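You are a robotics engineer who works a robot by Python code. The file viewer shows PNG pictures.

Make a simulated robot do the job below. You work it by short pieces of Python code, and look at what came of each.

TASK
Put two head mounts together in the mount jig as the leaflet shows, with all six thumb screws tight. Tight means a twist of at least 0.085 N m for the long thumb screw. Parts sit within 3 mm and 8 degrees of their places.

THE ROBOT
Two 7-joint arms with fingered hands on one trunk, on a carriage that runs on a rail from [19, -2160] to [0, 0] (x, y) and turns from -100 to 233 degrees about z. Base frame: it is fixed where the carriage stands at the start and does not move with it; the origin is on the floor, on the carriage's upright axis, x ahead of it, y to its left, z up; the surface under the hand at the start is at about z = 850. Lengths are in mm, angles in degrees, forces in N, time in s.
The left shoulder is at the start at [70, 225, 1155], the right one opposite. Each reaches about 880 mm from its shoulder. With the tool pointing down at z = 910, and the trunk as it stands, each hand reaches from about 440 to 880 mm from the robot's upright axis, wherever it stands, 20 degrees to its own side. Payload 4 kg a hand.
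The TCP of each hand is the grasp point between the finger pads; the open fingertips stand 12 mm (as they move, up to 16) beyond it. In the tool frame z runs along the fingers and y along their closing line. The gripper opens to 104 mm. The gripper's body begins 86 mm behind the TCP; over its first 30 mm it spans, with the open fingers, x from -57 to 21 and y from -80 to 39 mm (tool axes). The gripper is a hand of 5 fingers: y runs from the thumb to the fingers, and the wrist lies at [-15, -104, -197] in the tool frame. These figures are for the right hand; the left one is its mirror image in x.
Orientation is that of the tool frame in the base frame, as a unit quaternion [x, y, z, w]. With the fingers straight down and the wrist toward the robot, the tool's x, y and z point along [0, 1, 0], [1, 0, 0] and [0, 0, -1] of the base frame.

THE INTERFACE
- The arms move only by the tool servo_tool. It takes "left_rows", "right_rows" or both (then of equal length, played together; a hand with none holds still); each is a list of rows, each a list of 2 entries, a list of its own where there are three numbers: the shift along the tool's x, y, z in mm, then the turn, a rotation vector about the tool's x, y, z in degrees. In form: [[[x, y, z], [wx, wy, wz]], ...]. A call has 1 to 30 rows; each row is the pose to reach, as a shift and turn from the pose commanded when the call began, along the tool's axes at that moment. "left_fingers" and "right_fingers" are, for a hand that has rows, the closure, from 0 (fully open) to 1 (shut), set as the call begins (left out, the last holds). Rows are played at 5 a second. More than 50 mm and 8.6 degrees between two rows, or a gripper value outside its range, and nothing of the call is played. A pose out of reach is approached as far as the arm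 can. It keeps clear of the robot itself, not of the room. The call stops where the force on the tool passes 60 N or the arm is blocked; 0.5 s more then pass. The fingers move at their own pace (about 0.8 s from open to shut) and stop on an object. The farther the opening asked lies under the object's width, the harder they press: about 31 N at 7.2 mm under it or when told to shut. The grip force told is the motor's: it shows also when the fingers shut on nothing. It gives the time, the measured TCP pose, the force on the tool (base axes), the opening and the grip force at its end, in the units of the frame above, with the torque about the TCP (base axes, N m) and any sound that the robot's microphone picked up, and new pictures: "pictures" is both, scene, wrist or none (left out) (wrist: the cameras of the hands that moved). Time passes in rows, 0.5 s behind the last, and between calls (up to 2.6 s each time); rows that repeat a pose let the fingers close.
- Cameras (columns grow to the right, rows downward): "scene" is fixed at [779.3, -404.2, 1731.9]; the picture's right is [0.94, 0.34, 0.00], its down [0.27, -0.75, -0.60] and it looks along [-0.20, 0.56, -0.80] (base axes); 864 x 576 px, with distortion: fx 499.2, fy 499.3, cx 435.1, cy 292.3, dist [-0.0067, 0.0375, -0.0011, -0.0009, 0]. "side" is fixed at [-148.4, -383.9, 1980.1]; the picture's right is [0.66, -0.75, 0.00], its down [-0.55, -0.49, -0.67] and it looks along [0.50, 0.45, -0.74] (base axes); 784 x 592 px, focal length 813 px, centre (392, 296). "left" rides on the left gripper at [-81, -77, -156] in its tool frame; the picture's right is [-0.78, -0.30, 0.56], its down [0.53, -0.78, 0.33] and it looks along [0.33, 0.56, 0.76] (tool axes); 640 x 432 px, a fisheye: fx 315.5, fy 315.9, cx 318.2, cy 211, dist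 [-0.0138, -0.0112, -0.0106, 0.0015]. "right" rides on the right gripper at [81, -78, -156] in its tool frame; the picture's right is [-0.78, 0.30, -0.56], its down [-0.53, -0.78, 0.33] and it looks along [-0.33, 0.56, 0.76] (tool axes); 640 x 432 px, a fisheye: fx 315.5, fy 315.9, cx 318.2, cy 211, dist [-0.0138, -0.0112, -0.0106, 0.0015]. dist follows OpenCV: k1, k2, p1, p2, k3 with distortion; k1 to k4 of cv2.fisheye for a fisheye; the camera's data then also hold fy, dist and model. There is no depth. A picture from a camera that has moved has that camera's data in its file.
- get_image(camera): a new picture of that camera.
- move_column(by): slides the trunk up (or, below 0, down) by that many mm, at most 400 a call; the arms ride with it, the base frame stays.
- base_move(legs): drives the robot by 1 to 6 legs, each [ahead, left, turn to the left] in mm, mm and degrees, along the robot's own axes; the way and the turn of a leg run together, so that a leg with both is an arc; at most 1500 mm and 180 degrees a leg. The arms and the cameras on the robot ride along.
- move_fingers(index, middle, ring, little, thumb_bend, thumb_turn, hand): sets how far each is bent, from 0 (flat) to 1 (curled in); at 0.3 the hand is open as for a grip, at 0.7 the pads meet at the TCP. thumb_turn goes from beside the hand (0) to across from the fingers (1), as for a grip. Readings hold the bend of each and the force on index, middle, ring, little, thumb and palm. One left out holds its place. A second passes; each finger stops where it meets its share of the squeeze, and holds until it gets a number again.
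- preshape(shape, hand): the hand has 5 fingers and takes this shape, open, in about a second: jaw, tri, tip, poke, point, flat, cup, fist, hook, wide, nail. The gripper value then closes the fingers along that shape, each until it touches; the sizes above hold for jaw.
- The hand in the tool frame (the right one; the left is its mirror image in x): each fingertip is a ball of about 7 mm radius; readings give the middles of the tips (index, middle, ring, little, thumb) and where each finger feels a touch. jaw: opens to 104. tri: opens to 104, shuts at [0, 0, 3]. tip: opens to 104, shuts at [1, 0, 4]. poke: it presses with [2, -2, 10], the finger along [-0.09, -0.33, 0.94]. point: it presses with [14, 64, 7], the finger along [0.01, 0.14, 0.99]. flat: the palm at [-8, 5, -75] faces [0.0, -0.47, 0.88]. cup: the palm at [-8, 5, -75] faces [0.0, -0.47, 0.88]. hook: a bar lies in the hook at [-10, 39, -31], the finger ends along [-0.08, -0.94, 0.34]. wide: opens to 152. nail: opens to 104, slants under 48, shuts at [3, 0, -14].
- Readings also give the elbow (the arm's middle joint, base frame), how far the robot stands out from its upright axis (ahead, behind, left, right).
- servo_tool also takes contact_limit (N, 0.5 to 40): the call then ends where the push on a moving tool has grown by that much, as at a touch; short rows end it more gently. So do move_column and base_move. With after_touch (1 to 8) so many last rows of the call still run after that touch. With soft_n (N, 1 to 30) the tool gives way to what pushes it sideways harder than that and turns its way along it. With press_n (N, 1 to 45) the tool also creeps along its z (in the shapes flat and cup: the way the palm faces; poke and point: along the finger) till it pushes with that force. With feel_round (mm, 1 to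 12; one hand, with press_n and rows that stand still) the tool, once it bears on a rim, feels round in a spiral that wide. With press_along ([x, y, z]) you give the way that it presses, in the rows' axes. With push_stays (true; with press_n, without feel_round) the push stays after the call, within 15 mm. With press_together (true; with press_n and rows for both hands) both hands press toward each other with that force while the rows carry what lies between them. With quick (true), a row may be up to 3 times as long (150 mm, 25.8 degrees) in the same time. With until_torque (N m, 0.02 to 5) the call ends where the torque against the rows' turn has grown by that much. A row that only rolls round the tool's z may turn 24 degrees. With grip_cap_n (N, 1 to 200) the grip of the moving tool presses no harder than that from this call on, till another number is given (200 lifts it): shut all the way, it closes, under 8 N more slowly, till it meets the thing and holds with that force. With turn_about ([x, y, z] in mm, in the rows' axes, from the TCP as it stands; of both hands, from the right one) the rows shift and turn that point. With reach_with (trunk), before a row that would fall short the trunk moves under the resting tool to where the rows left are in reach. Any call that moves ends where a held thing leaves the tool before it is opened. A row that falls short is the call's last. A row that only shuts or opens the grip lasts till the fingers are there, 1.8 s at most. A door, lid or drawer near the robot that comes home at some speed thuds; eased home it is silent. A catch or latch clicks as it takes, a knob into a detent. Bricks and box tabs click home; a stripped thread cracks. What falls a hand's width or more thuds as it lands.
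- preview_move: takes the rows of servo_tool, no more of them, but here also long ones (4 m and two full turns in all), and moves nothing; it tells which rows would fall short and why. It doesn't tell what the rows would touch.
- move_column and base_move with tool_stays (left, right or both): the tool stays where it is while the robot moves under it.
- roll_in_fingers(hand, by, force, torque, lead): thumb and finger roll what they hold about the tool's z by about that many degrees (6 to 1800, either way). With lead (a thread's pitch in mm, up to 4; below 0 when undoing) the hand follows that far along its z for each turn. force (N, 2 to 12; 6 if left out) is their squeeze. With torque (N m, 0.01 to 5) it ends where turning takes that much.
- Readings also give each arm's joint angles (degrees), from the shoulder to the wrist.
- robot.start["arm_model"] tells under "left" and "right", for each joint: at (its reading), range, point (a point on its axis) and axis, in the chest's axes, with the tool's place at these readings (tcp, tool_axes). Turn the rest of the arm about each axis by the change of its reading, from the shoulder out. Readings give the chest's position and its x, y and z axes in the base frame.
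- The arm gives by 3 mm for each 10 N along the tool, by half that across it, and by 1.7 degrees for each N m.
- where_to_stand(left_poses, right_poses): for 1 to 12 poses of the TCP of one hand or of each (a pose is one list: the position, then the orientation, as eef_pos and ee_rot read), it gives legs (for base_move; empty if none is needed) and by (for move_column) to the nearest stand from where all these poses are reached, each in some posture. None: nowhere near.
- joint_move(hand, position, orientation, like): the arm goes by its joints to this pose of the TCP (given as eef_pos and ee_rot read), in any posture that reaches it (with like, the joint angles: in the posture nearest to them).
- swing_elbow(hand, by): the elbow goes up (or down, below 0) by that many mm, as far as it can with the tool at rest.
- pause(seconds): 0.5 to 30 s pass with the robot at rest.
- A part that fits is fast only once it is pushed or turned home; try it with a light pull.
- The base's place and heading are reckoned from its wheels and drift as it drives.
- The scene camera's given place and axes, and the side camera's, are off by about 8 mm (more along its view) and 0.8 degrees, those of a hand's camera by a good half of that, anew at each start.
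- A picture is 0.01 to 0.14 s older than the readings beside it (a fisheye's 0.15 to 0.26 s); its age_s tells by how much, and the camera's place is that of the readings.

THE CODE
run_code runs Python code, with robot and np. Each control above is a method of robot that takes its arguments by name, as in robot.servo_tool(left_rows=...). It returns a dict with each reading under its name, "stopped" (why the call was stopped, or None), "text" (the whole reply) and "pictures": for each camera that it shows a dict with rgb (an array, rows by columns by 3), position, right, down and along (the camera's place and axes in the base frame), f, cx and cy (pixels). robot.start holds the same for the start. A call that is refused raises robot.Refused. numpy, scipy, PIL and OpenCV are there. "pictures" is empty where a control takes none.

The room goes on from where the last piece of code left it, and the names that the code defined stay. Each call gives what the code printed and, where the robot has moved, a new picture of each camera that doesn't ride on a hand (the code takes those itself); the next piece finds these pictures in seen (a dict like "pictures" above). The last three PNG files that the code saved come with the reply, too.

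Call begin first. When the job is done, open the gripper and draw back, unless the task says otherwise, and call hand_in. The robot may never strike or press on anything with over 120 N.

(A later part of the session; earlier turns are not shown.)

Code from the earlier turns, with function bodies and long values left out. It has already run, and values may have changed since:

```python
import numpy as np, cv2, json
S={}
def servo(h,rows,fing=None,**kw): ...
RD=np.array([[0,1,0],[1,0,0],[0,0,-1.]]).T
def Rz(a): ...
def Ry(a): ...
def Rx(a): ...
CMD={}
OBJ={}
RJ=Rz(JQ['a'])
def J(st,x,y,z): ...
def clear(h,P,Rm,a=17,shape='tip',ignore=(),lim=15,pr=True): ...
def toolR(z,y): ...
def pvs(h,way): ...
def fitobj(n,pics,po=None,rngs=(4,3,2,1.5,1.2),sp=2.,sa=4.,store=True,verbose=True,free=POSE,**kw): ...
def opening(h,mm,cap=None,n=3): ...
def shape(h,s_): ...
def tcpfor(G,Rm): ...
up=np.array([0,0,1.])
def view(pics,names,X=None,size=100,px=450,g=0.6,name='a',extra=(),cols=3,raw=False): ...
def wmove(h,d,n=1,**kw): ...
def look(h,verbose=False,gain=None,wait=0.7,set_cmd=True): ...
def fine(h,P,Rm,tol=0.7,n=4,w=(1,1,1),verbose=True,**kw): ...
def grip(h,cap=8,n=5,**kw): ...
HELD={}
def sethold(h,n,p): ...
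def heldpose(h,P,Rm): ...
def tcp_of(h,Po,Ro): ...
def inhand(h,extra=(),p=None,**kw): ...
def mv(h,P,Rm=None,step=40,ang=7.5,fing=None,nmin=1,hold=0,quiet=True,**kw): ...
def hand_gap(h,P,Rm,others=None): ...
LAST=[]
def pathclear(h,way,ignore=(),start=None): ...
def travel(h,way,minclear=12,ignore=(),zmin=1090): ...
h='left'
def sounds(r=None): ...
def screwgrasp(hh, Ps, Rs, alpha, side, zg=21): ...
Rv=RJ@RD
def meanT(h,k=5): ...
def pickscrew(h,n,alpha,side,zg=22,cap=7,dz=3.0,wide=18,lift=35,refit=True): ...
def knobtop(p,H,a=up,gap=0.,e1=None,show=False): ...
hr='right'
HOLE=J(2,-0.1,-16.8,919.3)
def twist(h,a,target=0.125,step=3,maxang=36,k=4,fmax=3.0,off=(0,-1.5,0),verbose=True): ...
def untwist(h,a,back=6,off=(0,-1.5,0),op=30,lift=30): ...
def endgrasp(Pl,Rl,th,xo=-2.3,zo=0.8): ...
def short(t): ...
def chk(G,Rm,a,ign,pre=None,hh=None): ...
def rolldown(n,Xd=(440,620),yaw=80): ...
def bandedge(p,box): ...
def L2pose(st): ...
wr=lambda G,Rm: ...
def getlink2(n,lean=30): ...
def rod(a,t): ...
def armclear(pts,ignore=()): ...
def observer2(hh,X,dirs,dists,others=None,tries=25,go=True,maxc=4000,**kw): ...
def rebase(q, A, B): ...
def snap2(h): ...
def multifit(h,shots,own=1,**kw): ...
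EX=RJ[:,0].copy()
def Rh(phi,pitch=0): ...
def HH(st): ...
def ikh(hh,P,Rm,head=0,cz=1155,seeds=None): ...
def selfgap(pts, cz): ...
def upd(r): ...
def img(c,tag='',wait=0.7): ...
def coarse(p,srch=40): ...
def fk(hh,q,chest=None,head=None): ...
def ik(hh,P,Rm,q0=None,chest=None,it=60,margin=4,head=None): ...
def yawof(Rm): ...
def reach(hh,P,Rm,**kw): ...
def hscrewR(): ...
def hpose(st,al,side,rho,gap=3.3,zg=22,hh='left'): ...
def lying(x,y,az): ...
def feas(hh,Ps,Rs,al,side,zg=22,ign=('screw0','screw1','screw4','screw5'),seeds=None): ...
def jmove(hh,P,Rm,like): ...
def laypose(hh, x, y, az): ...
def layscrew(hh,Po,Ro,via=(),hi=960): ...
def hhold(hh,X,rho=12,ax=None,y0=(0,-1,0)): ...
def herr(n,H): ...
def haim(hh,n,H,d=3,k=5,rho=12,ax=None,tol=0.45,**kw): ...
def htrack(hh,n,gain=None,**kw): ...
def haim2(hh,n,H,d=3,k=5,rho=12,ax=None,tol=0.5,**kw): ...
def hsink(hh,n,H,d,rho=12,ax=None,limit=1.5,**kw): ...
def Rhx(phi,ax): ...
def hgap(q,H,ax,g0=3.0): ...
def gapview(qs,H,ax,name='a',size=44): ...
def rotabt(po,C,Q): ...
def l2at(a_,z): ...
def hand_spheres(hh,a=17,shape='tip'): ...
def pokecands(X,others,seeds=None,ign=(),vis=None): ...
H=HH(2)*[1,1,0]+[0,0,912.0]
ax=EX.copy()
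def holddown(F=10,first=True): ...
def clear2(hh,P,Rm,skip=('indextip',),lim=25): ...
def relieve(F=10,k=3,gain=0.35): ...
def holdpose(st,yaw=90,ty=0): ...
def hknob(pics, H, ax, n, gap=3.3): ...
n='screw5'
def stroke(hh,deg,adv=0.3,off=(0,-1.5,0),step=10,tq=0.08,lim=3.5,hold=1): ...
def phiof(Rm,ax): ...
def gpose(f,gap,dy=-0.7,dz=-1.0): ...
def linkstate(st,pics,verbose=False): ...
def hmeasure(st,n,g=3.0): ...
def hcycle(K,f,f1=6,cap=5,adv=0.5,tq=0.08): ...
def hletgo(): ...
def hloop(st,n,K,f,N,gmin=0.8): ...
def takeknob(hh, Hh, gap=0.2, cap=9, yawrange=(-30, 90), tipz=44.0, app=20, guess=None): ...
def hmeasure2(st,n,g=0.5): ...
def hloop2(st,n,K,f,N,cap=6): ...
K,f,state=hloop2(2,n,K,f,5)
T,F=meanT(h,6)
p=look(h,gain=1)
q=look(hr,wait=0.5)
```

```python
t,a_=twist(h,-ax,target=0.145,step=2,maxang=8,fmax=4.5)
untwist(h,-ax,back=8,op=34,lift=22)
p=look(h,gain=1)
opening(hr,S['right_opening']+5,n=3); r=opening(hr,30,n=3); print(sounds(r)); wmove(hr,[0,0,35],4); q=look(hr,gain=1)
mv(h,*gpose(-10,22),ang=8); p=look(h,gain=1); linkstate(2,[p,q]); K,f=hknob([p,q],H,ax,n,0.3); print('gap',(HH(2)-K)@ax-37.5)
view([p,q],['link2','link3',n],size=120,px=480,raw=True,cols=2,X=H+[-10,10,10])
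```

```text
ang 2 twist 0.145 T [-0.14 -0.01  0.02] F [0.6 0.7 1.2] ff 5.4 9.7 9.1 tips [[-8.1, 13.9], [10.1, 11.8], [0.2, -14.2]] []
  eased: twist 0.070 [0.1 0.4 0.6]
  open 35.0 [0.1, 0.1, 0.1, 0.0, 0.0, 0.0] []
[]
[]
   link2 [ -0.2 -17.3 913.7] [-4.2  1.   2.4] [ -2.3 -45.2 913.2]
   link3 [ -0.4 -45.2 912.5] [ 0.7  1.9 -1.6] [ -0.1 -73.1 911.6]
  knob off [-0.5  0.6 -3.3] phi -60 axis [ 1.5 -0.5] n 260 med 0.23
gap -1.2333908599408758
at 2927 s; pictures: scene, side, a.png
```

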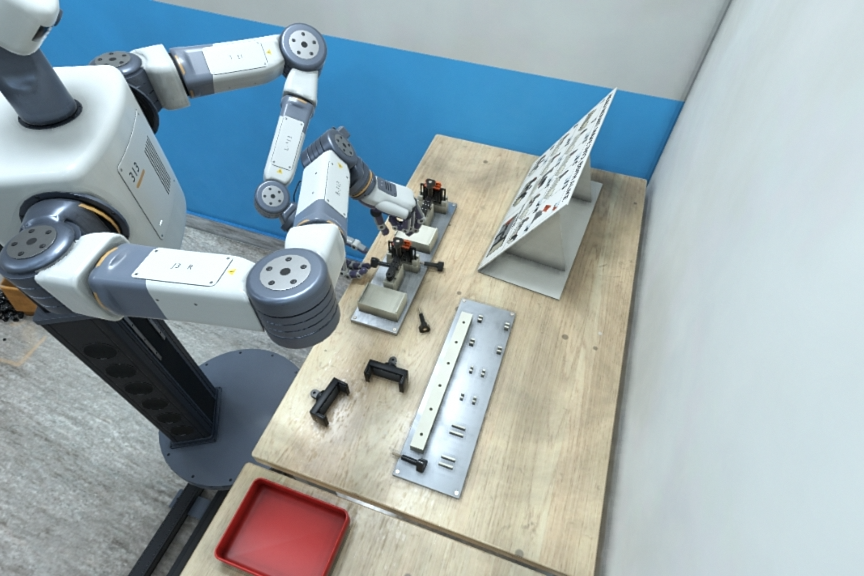

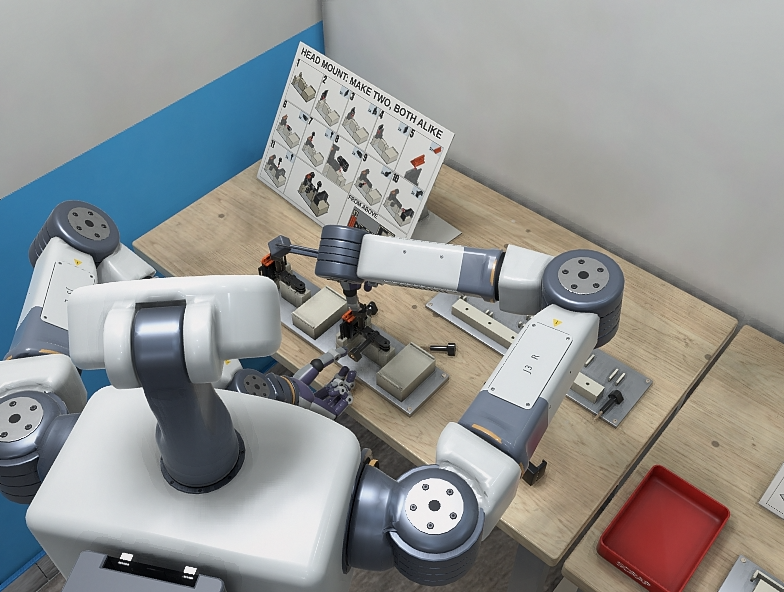

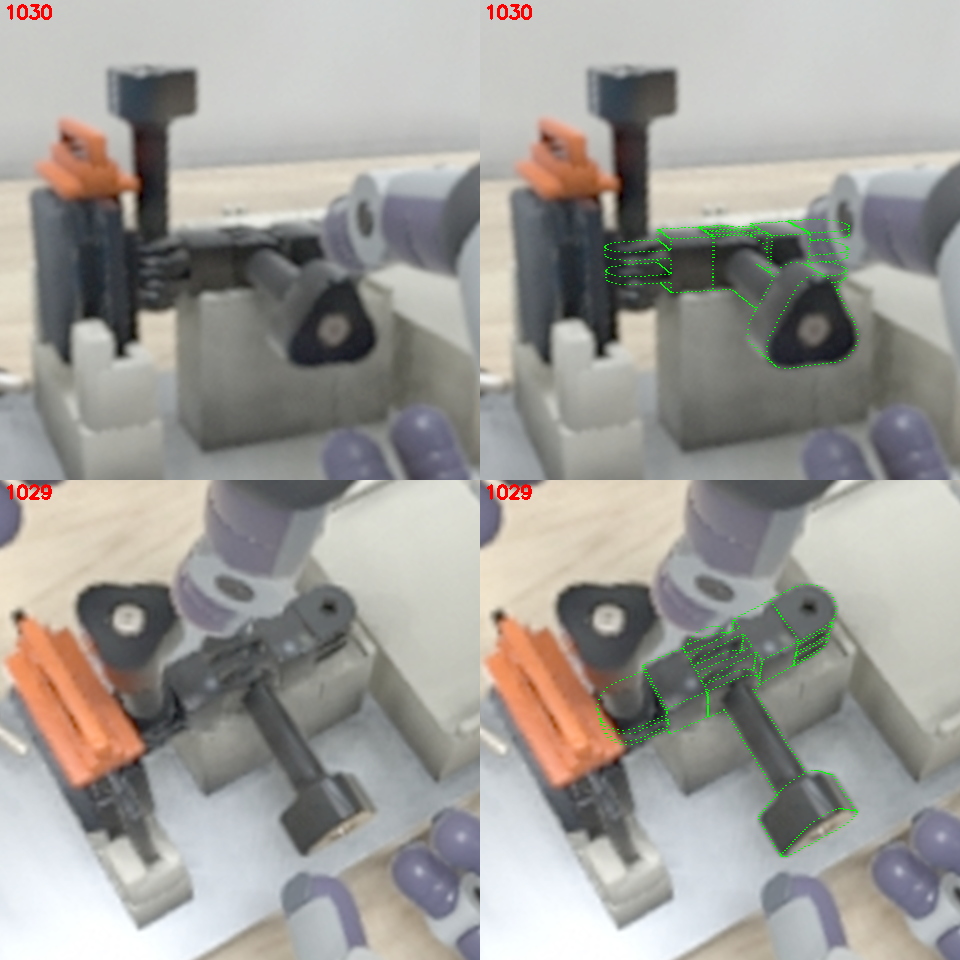

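```python
OBJ['link2']=(J(2,0.4,-16.8,912.2),RJ@Rz(-1.5)@Ry(-3)); OBJ['link3']=(J(2,-0.5,-45,912.1),RJ@Rz(0.7)@Ry(89))
a_=-EX-[0,0,0.07]; a_/=np.linalg.norm(a_); OBJ['screw5']=(HH(2),toolR(a_,np.cross(a_,up)))
travel(h,[(CMD[h][0]+[-25,15,30],CMD[h][1]),(np.array([380,330,990.]),Rhx(-50,ax)),(np.array([400,450,1050.]),Rz(-20)@RD)],minclear=5,zmin=1080); shape(h,'tip'); opening(h,18)
n='screw1'; wmove(hr,[0,0,25],2); shape(hr,'tip'); opening(hr,18)
for al in (55,60,65,70):
    G,Rm=screwgrasp(hr,*OBJ[n],al,1,22); Pg=tcpfor(G+[0,0,3],Rm); print(al,clear(hr,Pg,Rm,16.5,pr=False,ignore=[n],lim=15))
```

```text
at [ 400.  450. 1050.] elbow [-9.4, 558.3, 1281.0] clear (33.3, 'screw5', 'middletip') arm (186, 'sidewall')
55 [(2.6, 'table', 'indextip'), (8.9, 'jig', 'thumb'), (10.6, 'rack', 'little')]
60 [(2.6, 'table', 'indextip'), (6.6, 'jig', 'thumb'), (12.0, 'rack', 'little')]
65 [(2.5, 'table', 'indextip'), (4.2, 'jig', 'thumb'), (13.5, 'rack', 'little')]
70 [(2.5, 'table', 'indextip'), (3.4, 'jig', 'thumb')]
at 2941 s; pictures: scene, side
```

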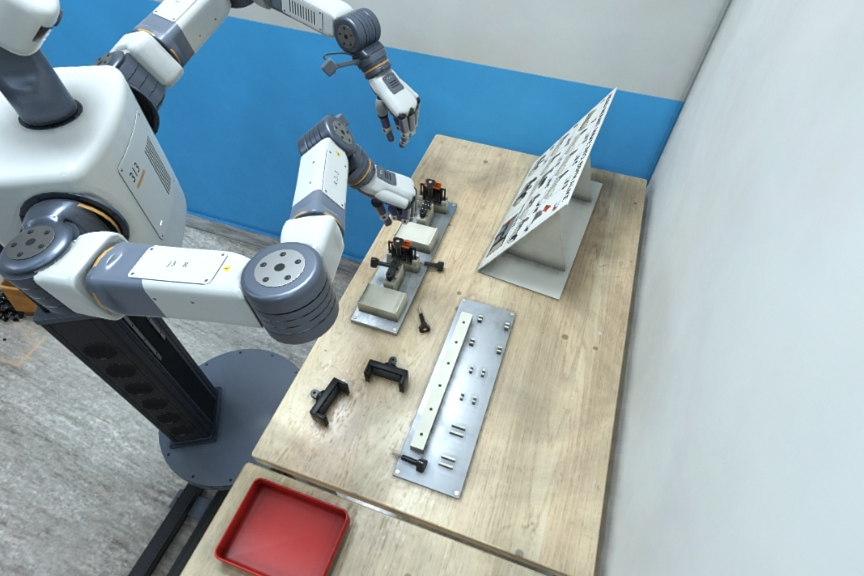

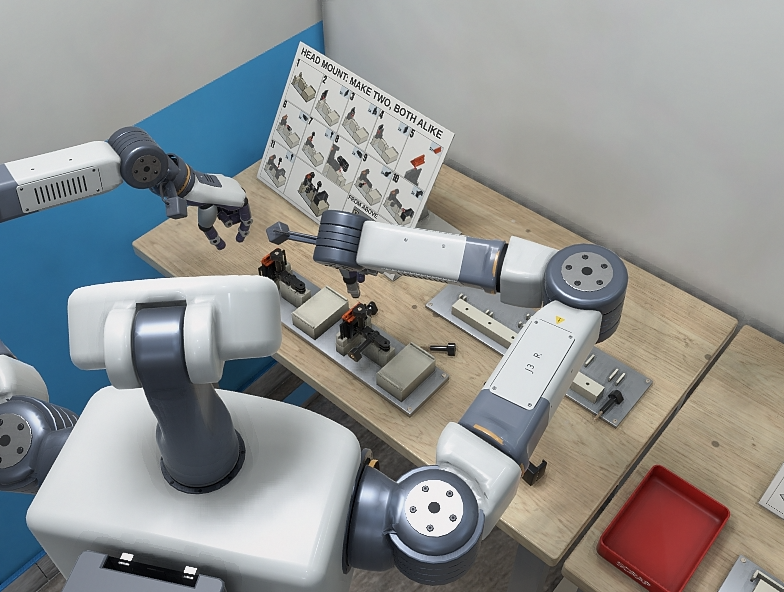

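```python
n='screw4'; Ps,Rs=OBJ[n]; print(Ps,Rs[:,2],Rs[:,0])
for al in (55,65,81):
  for zg in (38,40):
    G,Rm=screwgrasp(hr,Ps,Rs,al,1,zg); G[2]=866.8; Pg=tcpfor(G,Rm); print(al,zg,np.round(G,1),clear(hr,Pg,Rm,22,pr=False,ignore=[n],lim=10),clear(hr,Pg,Rm,18,pr=False,ignore=[n],lim=10),reach(hr,Pg,Rm)[0])
```

```text
[ 642.587 -143.004  862.273] [ 0.985 -0.076  0.153] [-0.151  0.023  0.988]
55 38 [ 680.  -145.9  866.8] [(0.2, 'rack', 'indextip'), (9.1, 'table', 'indextip')] [(-0.1, 'rack', 'indextip'), (9.1, 'table', 'indextip')] True
55 40 [ 682.  -146.   866.8] [(1.1, 'rack', 'indextip'), (9.1, 'table', 'indextip')] [(1.1, 'rack', 'indextip'), (9.1, 'table', 'indextip')] True
65 38 [ 680.  -145.9  866.8] [(0.3, 'rack', 'indextip'), (9.0, 'table', 'indextip')] [(-0.0, 'rack', 'indextip'), (9.0, 'table', 'indextip')] True
65 40 [ 682.  -146.   866.8] [(1.0, 'rack', 'indextip'), (9.0, 'table', 'indextip')] [(1.0, 'rack', 'indextip'), (9.0, 'table', 'indextip')] True
81 38 [ 680.  -145.9  866.8] [(-1.0, 'rack', 'index'), (9.0, 'table', 'indextip')] [(-1.3, 'rack', 'index'), (9.0, 'table', 'indextip')] True
81 40 [ 682.  -146.   866.8] [(0.8, 'rack', 'index'), (9.0, 'table', 'indextip')] [(0.7, 'rack', 'index'), (9.0, 'table', 'indextip')] True
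at 2941 s; pictures: none, as the robot has not moved
```

```python
G,Rm=screwgrasp(hr,Ps,Rs,65,1,40); G[2]=867.0; Pg=tcpfor(G,Rm); opening(hr,31)
travel(hr,[(np.array([560,120,1030.]),Rz(45)@RD),(Pg*[1,1,0]+[0,0,1000],Rm),(Pg+50*up,Rm)]); p1=look(hr,gain=1)
p2=fine(hr,Pg+20*up,Rm,tol=0.8,n=3,step=10); fitobj(n,[p1,p2],sp=1,sa=2,free=['x','y','rz']); Ps,Rs=OBJ[n]; G,Rm=screwgrasp(hr,Ps,Rs,65,1,40); G[2]=867.0; Pg=tcpfor(G,Rm)
p=fine(hr,Pg+[0.3,0,0.3],Rm,tol=0.7,n=3,step=2.5,contact_limit=2)
grip(hr,4,n=7); grip(hr,8,n=5); p=look(hr,gain=1); sethold(hr,n,p); print(S['right_touch'])
wmove(hr,[0,-2,6],4); p=look(hr,gain=1); OBJ[n]=heldpose(hr,p['Pt'],p['Rt']); print(S['right_finger forces'],S['right_opening'])
view([p],[n],size=100,px=520,raw=True,cols=2)
```

```text
at [ 683. -146.  920.] elbow [446.4, -359.9, 1173.2] clear (31.2, 'rack', 'indextip') arm (82, 'leaf2')
  fine 2 e [ 0.08 -0.22 -0.02] ea [ 0.05 -0.01 -0.05] nm 466
  fit screw4 n 413 med 0.26 d [-0.1   0.38  0.  ] da [ 0.  0. -0.] sd [0.07 0.05 0.18]
  fine 1 e [-0.32  0.04  0.36] ea [ 0.02 -0.01 -0.02] nm 451
  grip open 17.1 force 3.8 ff [4.8, 0.0, 0.0, 0.1, 4.9, 0.0] F [0.2, -0.3, 0.1] tips [-0.2 13.9  4.6] [ -0.1 -19.2   2.4] None
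  grip open 16.0 force 8.6 ff [8.4, 0.0, 0.0, 0.0, 8.1, 0.0] F [0.2, 0.6, -0.1] tips [-0.2 13.9  4.6] [ -0.1 -19.2   2.4] None
[[0.7, 9.9, 3.3], None, None, None, [0.3, -14.7, 4.1]]
[8.1, 0.0, 0.0, 0.0, 8.1, 0.1] 15.9
at 2959 s; pictures: scene, side, a.png
```

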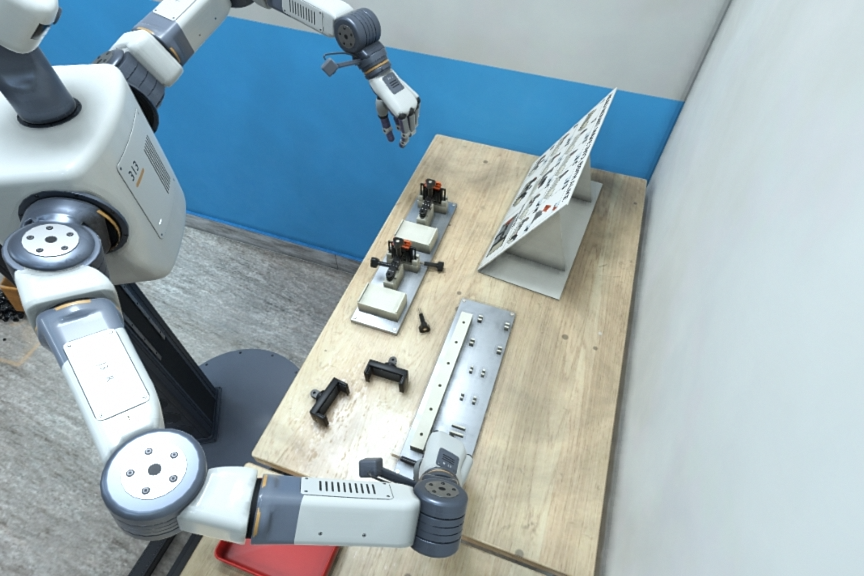

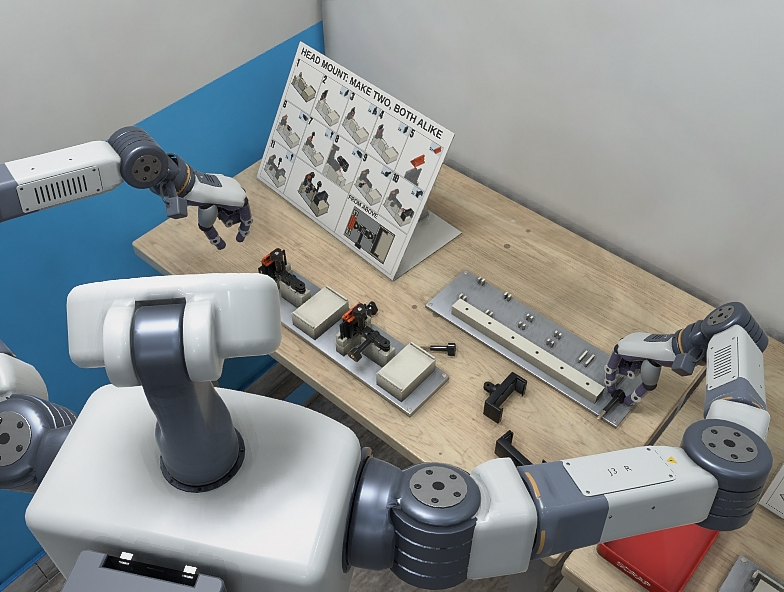

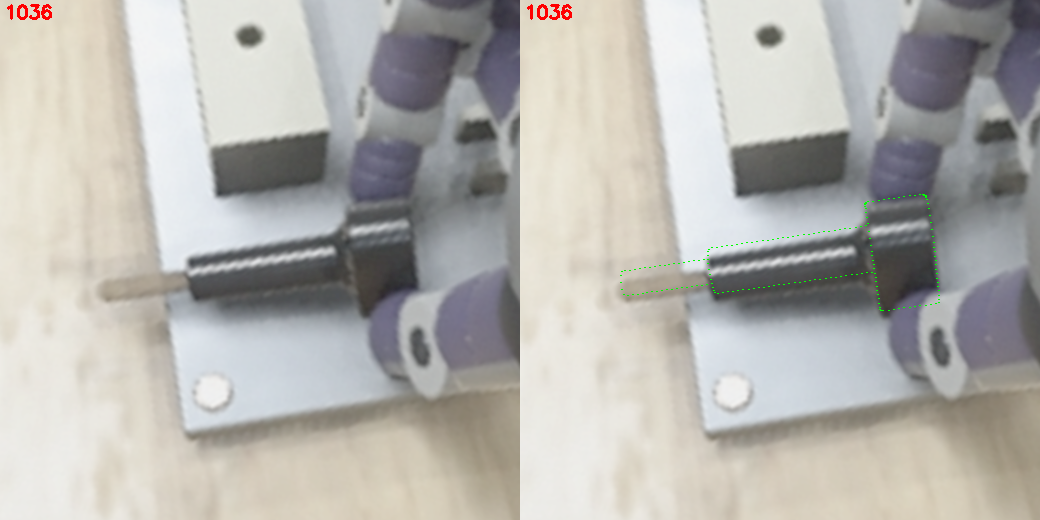

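```python
wmove(hr,[0,-3,22],3); p=inhand(hr,sp=1.,sa=4.); print(OBJ[n][1][:,2],S['right_finger forces'])
for xy,az in (((432,22),-112),((440,30),-115),((450,20),-112),((440,30),-130),((575,-130),-30),((575,-130),-60)):
    Po,Ro=lying(*xy,az); Po2,Ro2=laypose(hr,*xy,az); P2,R2=tcp_of(hr,Po2,Ro2); ok,q,pts=reach(hr,P2,R2); c=[x for x in clear(hr,P2,R2,22,pr=False,ignore=[n],lim=25) if x[1]!='table']
    print(xy,az,ok,np.round(q),c[:1],armclear(pts,[n]),np.round(pts[5]),'L',feas(h,Po,Ro,52,-1),'R108',feas(hr,Po,Ro,108,1))
```

```text
fit screw4 n 152 med 0.12 d [-0.3  -1.59 -0.37] da [-0.4  1.4 -0.4] sd [0.15 0.32 0.72 2.42 1.16 0.64]
[ 0.988 -0.083  0.129] [8.5, 0.0, 0.0, 0.1, 8.4, 0.1]
(432, 22) -112 False [  83.   46. -110.  140.   42. -107.  154.] [(15.9, 'clampB', 'middle')] (89, 'jig') [ 327.   20. 1043.] L ok R108 ok
(440, 30) -115 False [  82.   45. -109.  140.   42. -108.  157.] [(19.7, 'clampB', 'ring')] (90, 'jig') [ 326.   22. 1045.] L ok R108 14jig
(450, 20) -112 False [  82.   50. -109.  140.   39. -103.  150.] [(5.3, 'clampB', 'ring')] (91, 'jig') [ 343.    7. 1045.] L ok R108 ok
(440, 30) -130 False [  82.   45. -107.  140.   48. -111.  168.] [(23.1, 'clampB', 'middle')] (92, 'jig') [ 326.   27. 1052.] L ok R108 4scre
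(575, -130) -30 True [ 71.  90. -89. 100. 122. -45. -34.] [(3.4, 'rack', 'ring')] (89, 'leaf2') [ 601. -263. 1048.] L - R108 ok
(575, -130) -60 True [ 61.  98. -84. 115.  86. -28.  22.] [(11.4, 'rack', 'index')] (103, 'clampB') [ 530. -258. 1049.] L - R108 ok
at 2961 s; pictures: scene, side
```

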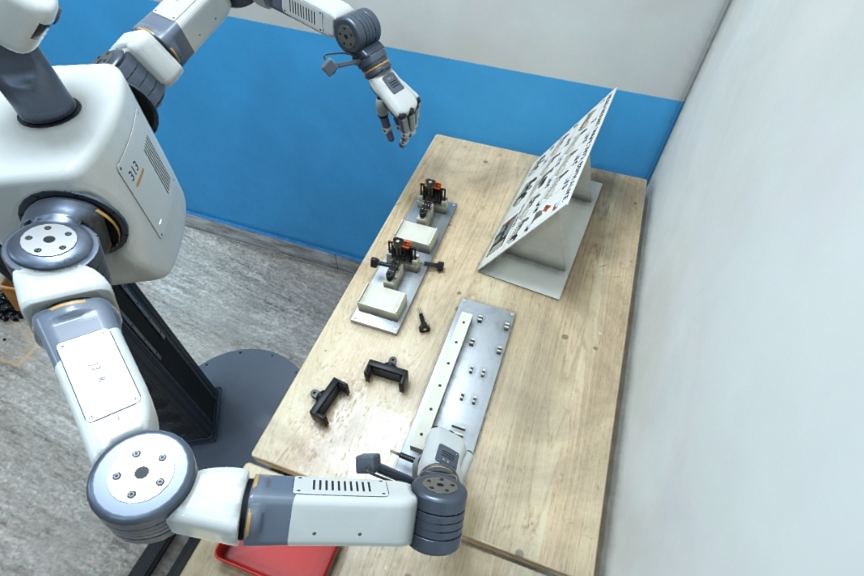

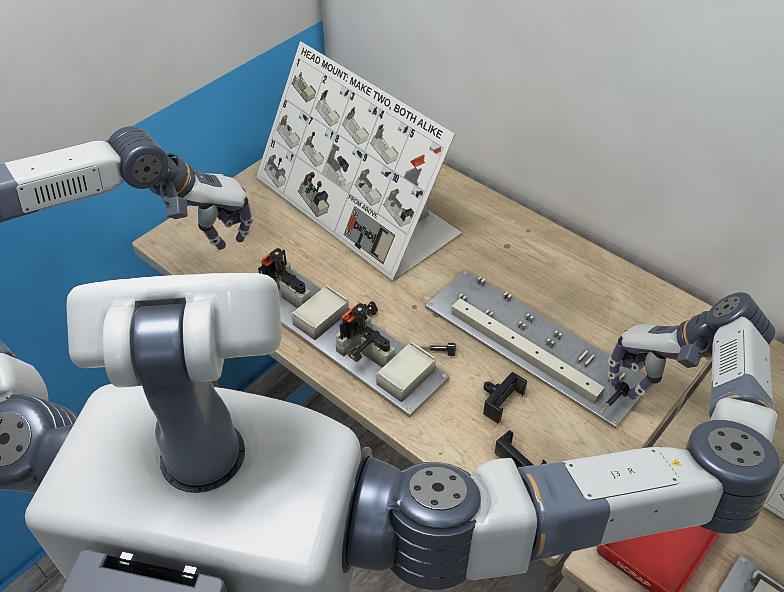

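```python
Po,Ro=laypose(hr,560,-135,-45); layscrew(hr,Po,Ro,hi=925)
G,Rm=screwgrasp(hr,*OBJ[n],108,1,21); Pg=tcpfor(G+[0,0,3],Rm); opening(hr,18); print(clear(hr,Pg,Rm,17,pr=False,ignore=[n],lim=20))
travel(hr,[(Pg+55*up,Rm)])
p=pickscrew(hr,n,108,1,zg=21); view([p],[n],size=100,px=400,raw=True,cols=2,name='b')
```

```text
at [ 575. -147.  898.] elbow [325.7, -464.1, 1198.9] clear (35.9, 'rack', 'indextip') arm (141, 'clampB')
  fit screw4 n 133 med 0.20 d [0.03 0.21 0.48] da [0.8 0.2 0.7] sd [0.3  0.17 0.69 1.76 1.76 0.54]
[8.5, 0.0, 0.1, 0.0, 8.1, 0.0]
  [resync] err 2.1 mm 0.3 deg pos [ 574.3 -146.5  863. ] F [-0.4, 1.1, 1.8] T [0.01, 0.04, 0.0] stopped in row 9 (right hand): the force on the tool changed by as much as was asked; the commanded 
  lower: left [0.35 0.19 1.48] F [0.4, 0.0, 0.7]
  fit screw4 n 416 med 0.19 d [-0.11 -0.08  0.  ] da [ 0.   0.  -0.2] sd [0.07 0.06 0.2 ]
[(2.4, 'table', 'indextip'), (6.3, 'clampB', 'thumb')]
  at [ 558. -133.  918.] elbow [348.1, -453.0, 1190.5] clear (35.7, 'clampB', 'thumb') arm (154, 'clampA')
  fine 2 e [ 0.46 -0.04  0.73] ea [-0.29 -0.27 -0.14] nm 450
  fit screw4 n 347 med 0.16 d [ 0.17 -0.08  0.  ] da [ 0.   0.  -0.3] sd [0.1  0.09 0.17]
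  fine 1 e [ 0.46 -0.38 -0.17] ea [ 0.19 -0.03  0.2 ] nm 380
  fine 2 e [ 0.03 -0.54 -0.42] ea [-0.44  0.26 -0.29] nm 344
  down e [ 0.04 -0.42 -0.64] [0.9, -0.5, 2.7] [2.3, 0.1, 0.0, 0.0, 0.0, 0.0] [[3.2, 18.5, 12.4], None, None, None, None]
  grip open 1.3 force 6.7 ff [10.5, 0.0, 0.0, 0.1, 7.1, 0.1] F [1.1, 1.2, 4.3] tips [0.9 9.7 4.3] [-0.1 -9.4  3.7] None
  fit screw4 n 76 med 0.12 d [1.16 1.25 1.  ] da [-0.4  0.2 -1.5] sd [0.76 0.27 0.61 1.76 2.52 1.42]
  open 2.9 [4.2, 0.0, 0.0, 0.0, 4.1, 0.0] [[1.3, 5.7, 5.3], None, None, None, [-0.9, -3.9, 4.9]]
at 2994 s; pictures: scene, side, a.png, b.png
```

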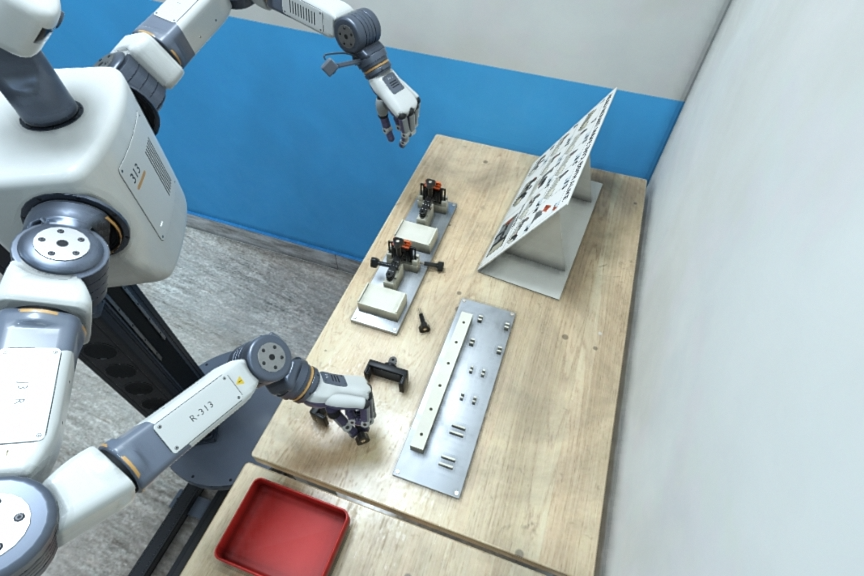

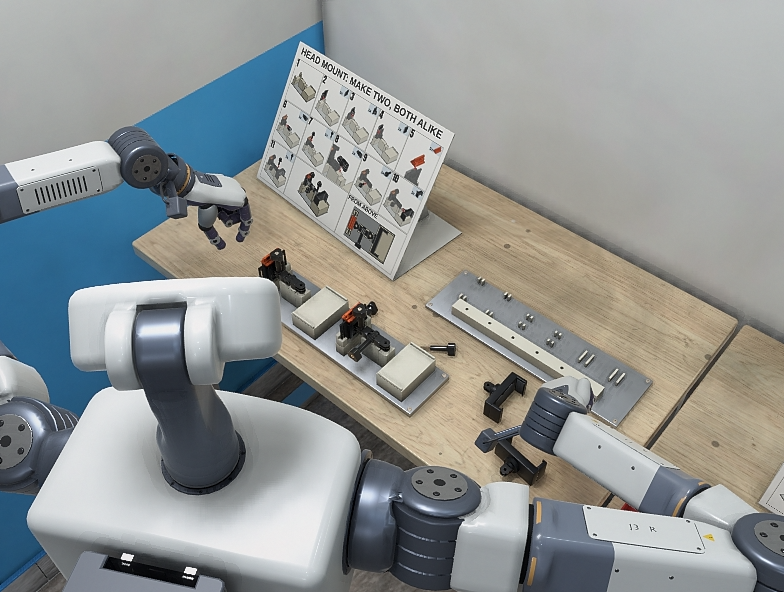

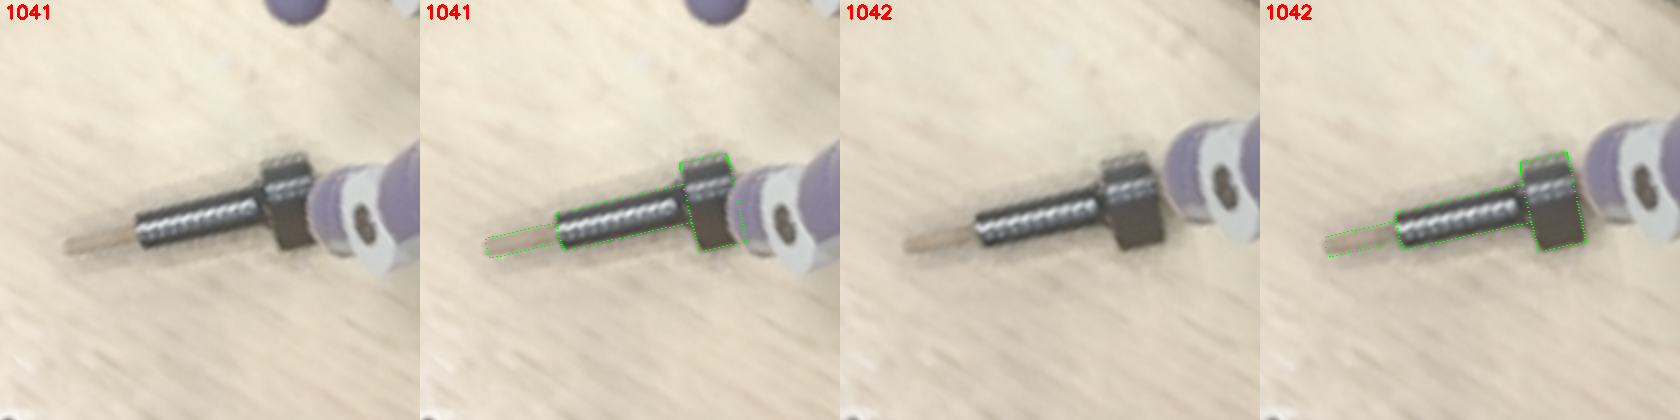

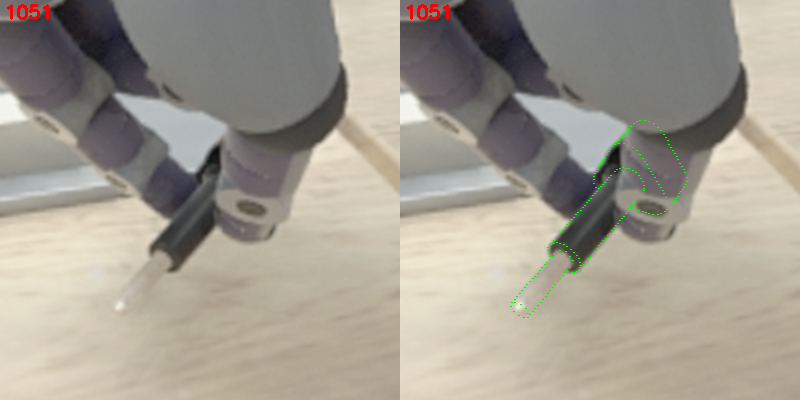

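```python
import inspect
Po,Ro=laypose(hr,432,22,-112); P2,R2=tcp_of(hr,Po,Ro); print(P2,R2,yawof(R2) if True else '')
print(pvs(hr,[(CMD[hr][0]*[1,1,0]+[0,0,960],CMD[hr][1]),(P2*[1,1,0]+[0,0,960],R2),(P2,R2)]))
print(pathclear(hr,[(CMD[hr][0]*[1,1,0]+[0,0,960],CMD[hr][1]),(P2*[1,1,0]+[0,0,960],R2),(P2+35*up,R2)]))
print(S['right_opening'],S['right_finger forces'])
```

```text
[432.314  24.758 862.015] [[ 0.315  0.934 -0.166]
 [ 0.834 -0.356 -0.421]
 [-0.453 -0.005 -0.892]] -20.871108175001886
ok
(33.8, 'capA', 'cam', [432.0, 25.0, 897.0])
2.9 [4.2, 0.0, 0.0, 0.0, 4.1, 0.0]
at 2994 s; pictures: scene, side
```

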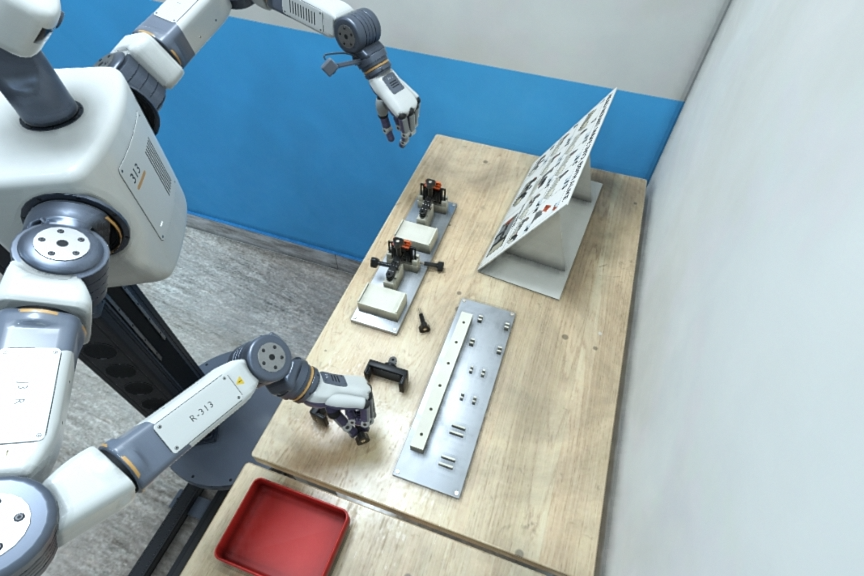

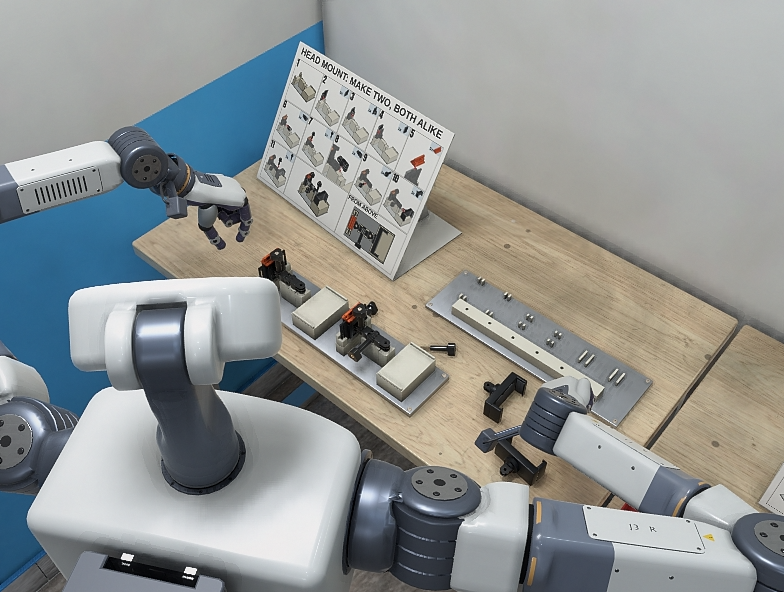

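```python
layscrew(hr,Po,Ro)
print(OBJ['screw4'])
```

```text
at [432.  25. 897.] elbow [503.1, -108.0, 1244.1] clear (33.8, 'capA', 'cam') arm (78, 'capA')
  fit screw4 n 58 med 0.15 d [ 0.19  0.63 -0.76] da [ 0.3  0.6 -1. ] sd [0.26 0.76 0.62 2.48 2.21 1.52]
[3.4, 0.0, 0.0, 0.0, 4.0, 0.0]
  [resync] err 2.5 mm 0.4 deg pos [432.4  24.5 863.2] F [0.9, -0.7, 1.7] T [0.03, -0.03, -0.01] stopped in row 8 (right hand): the force on the tool changed by as much as was asked; the commanded 
  lower: left [-0.23  0.59  3.25] F [-1.3, 0.6, 0.7]
  fit screw4 n 381 med 0.14 d [-0.1  -0.63  0.  ] da [0.  0.  1.2] sd [0.06 0.11 0.17]
(array([439.55 ,  42.229, 854.   ]), array([[ 0.054, -0.935, -0.351],
       [ 0.141,  0.355, -0.924],
       [ 0.988,  0.   ,  0.151]]))
at 3010 s; pictures: scene, side, a.png
```

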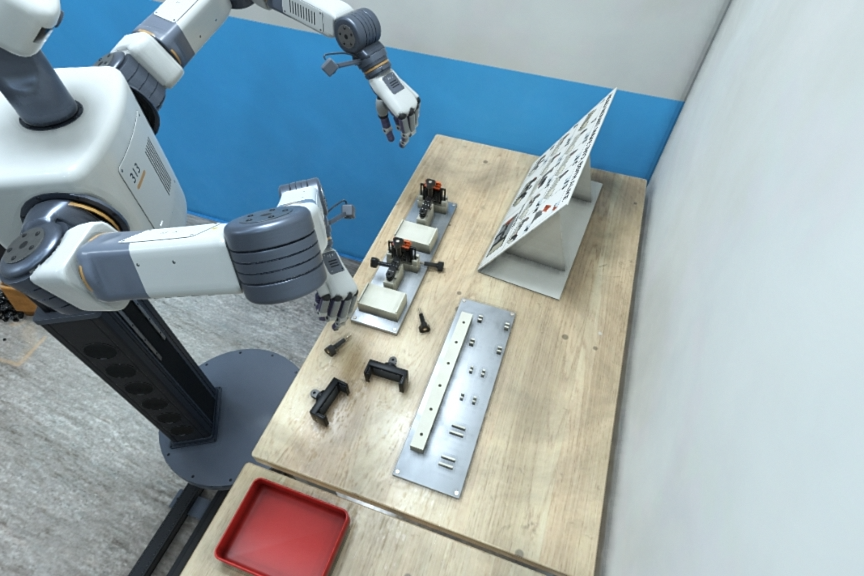

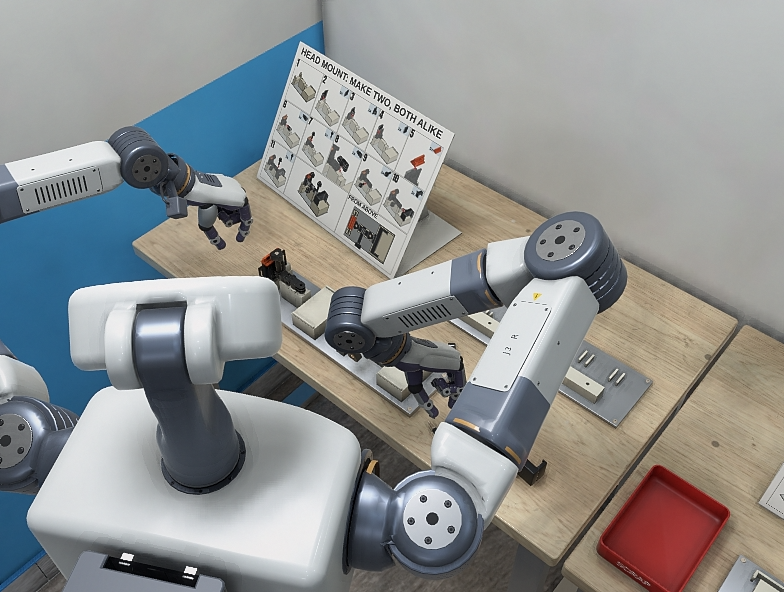

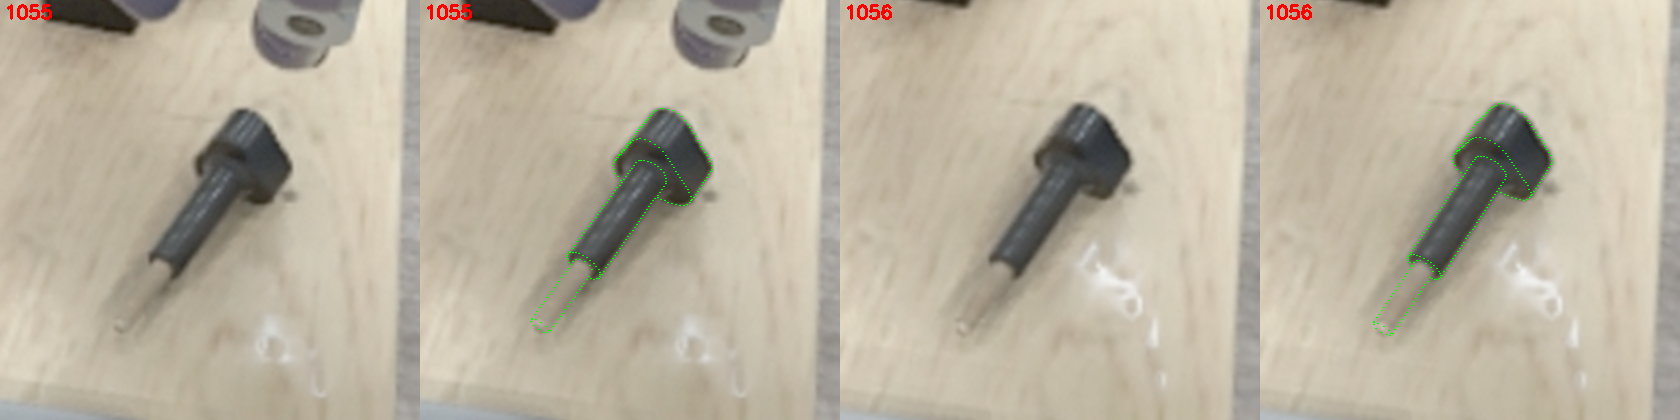

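```python
travel(hr,[(CMD[hr][0]*[1,1,0]+[0,0,990],CMD[hr][1]),(np.array([580,20,990.]),Rz(10)@Rv),(np.array([680,-170,1050.]),Rz(45)@Rv)])
n='screw4'
G,Rm=screwgrasp(h,*OBJ[n],52,-1,22); Pg=tcpfor(G+[0,0,3],Rm)
way=[(np.array([470,250,1040.]),Rv),(np.array([450,90,1020.]),Rz(-20)@Rx(15)@Rv),(Pg+55*up,Rm)]
print(pvs(h,way+[(Pg,Rm)]),pathclear(h,way),Pg,Rm)
```

```text
at [ 680. -170. 1050.] elbow [362.8, -446.9, 1203.4] clear (99,) arm (173, 'leaf2')
ok (39.9, 'screw4', 'indextip', [431.0, 20.0, 918.0]) [431.228  20.296 863.38 ] [[ 0.309  0.935  0.174]
 [ 0.815 -0.355  0.458]
 [ 0.489  0.    -0.872]]
at 3014 s; pictures: scene, side
```

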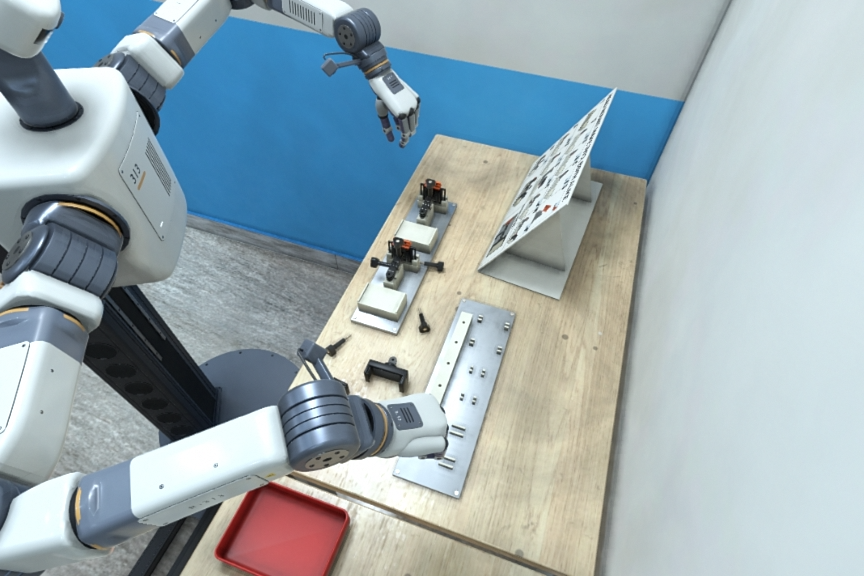

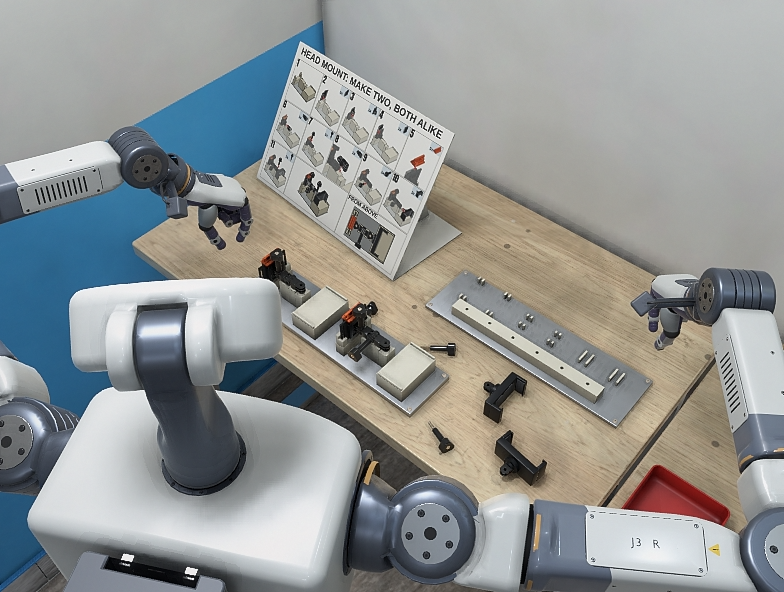

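```python
travel(h,way); p=pickscrew(h,n,52,-1,zg=22); view([p],[n],size=100,px=420,raw=True,cols=2); print(HELD[h])
```

```text
at [431.  20. 918.] elbow [287.8, 276.4, 1220.2] clear (39.9, 'screw4', 'indextip') arm (141, 'capA')
  fine 1 e [-0.5  -0.33  0.28] ea [ 0.23  0.33 -0.07] nm 242
  fit screw4 n 324 med 0.19 d [0.37 0.75 0.  ] da [0.  0.  0.2] sd [0.08 0.1  0.21]
  fine 2 e [-0.92 -1.18 -0.68] ea [-0.1  -0.26  0.21] nm 190
  fine 2 e [-0.49 -0.3   0.12] ea [ 0.    0.18 -0.11] nm 171
  down e [-0.6  -0.4  -0.73] [-0.7, 0.2, 0.1] [0.0, 0.0, 0.1, 0.0, 0.4, 0.0] [None, None, None, None, [-3.3, -20.4, 12.6]]
  grip open 5.8 force 6.9 ff [8.5, 0.0, 0.0, 0.1, 5.7, 0.0] F [0.9, 0.3, 2.1] tips [-0.6 10.2  4.2] [  0.5 -10.4   3.2] None
  fit screw4 n 67 med 0.14 d [ 0.04 -0.14 -0.02] da [ 0.1 -2.9  1.7] sd [0.68 0.57 0.61 1.55 1.42 1.31]
  open 6.3 [2.6, 0.1, 0.0, 0.1, 2.6, 0.0] [[-0.9, 5.6, 4.1], None, None, None, [-1.1, -4.8, 4.2]]
('screw4', array([16.676, -0.001, 19.253]), array([[ 0.599, -0.051, -0.799],
       [-0.051, -0.998,  0.025],
       [-0.799,  0.026, -0.601]]))
at 3037 s; pictures: scene, side, a.png
```

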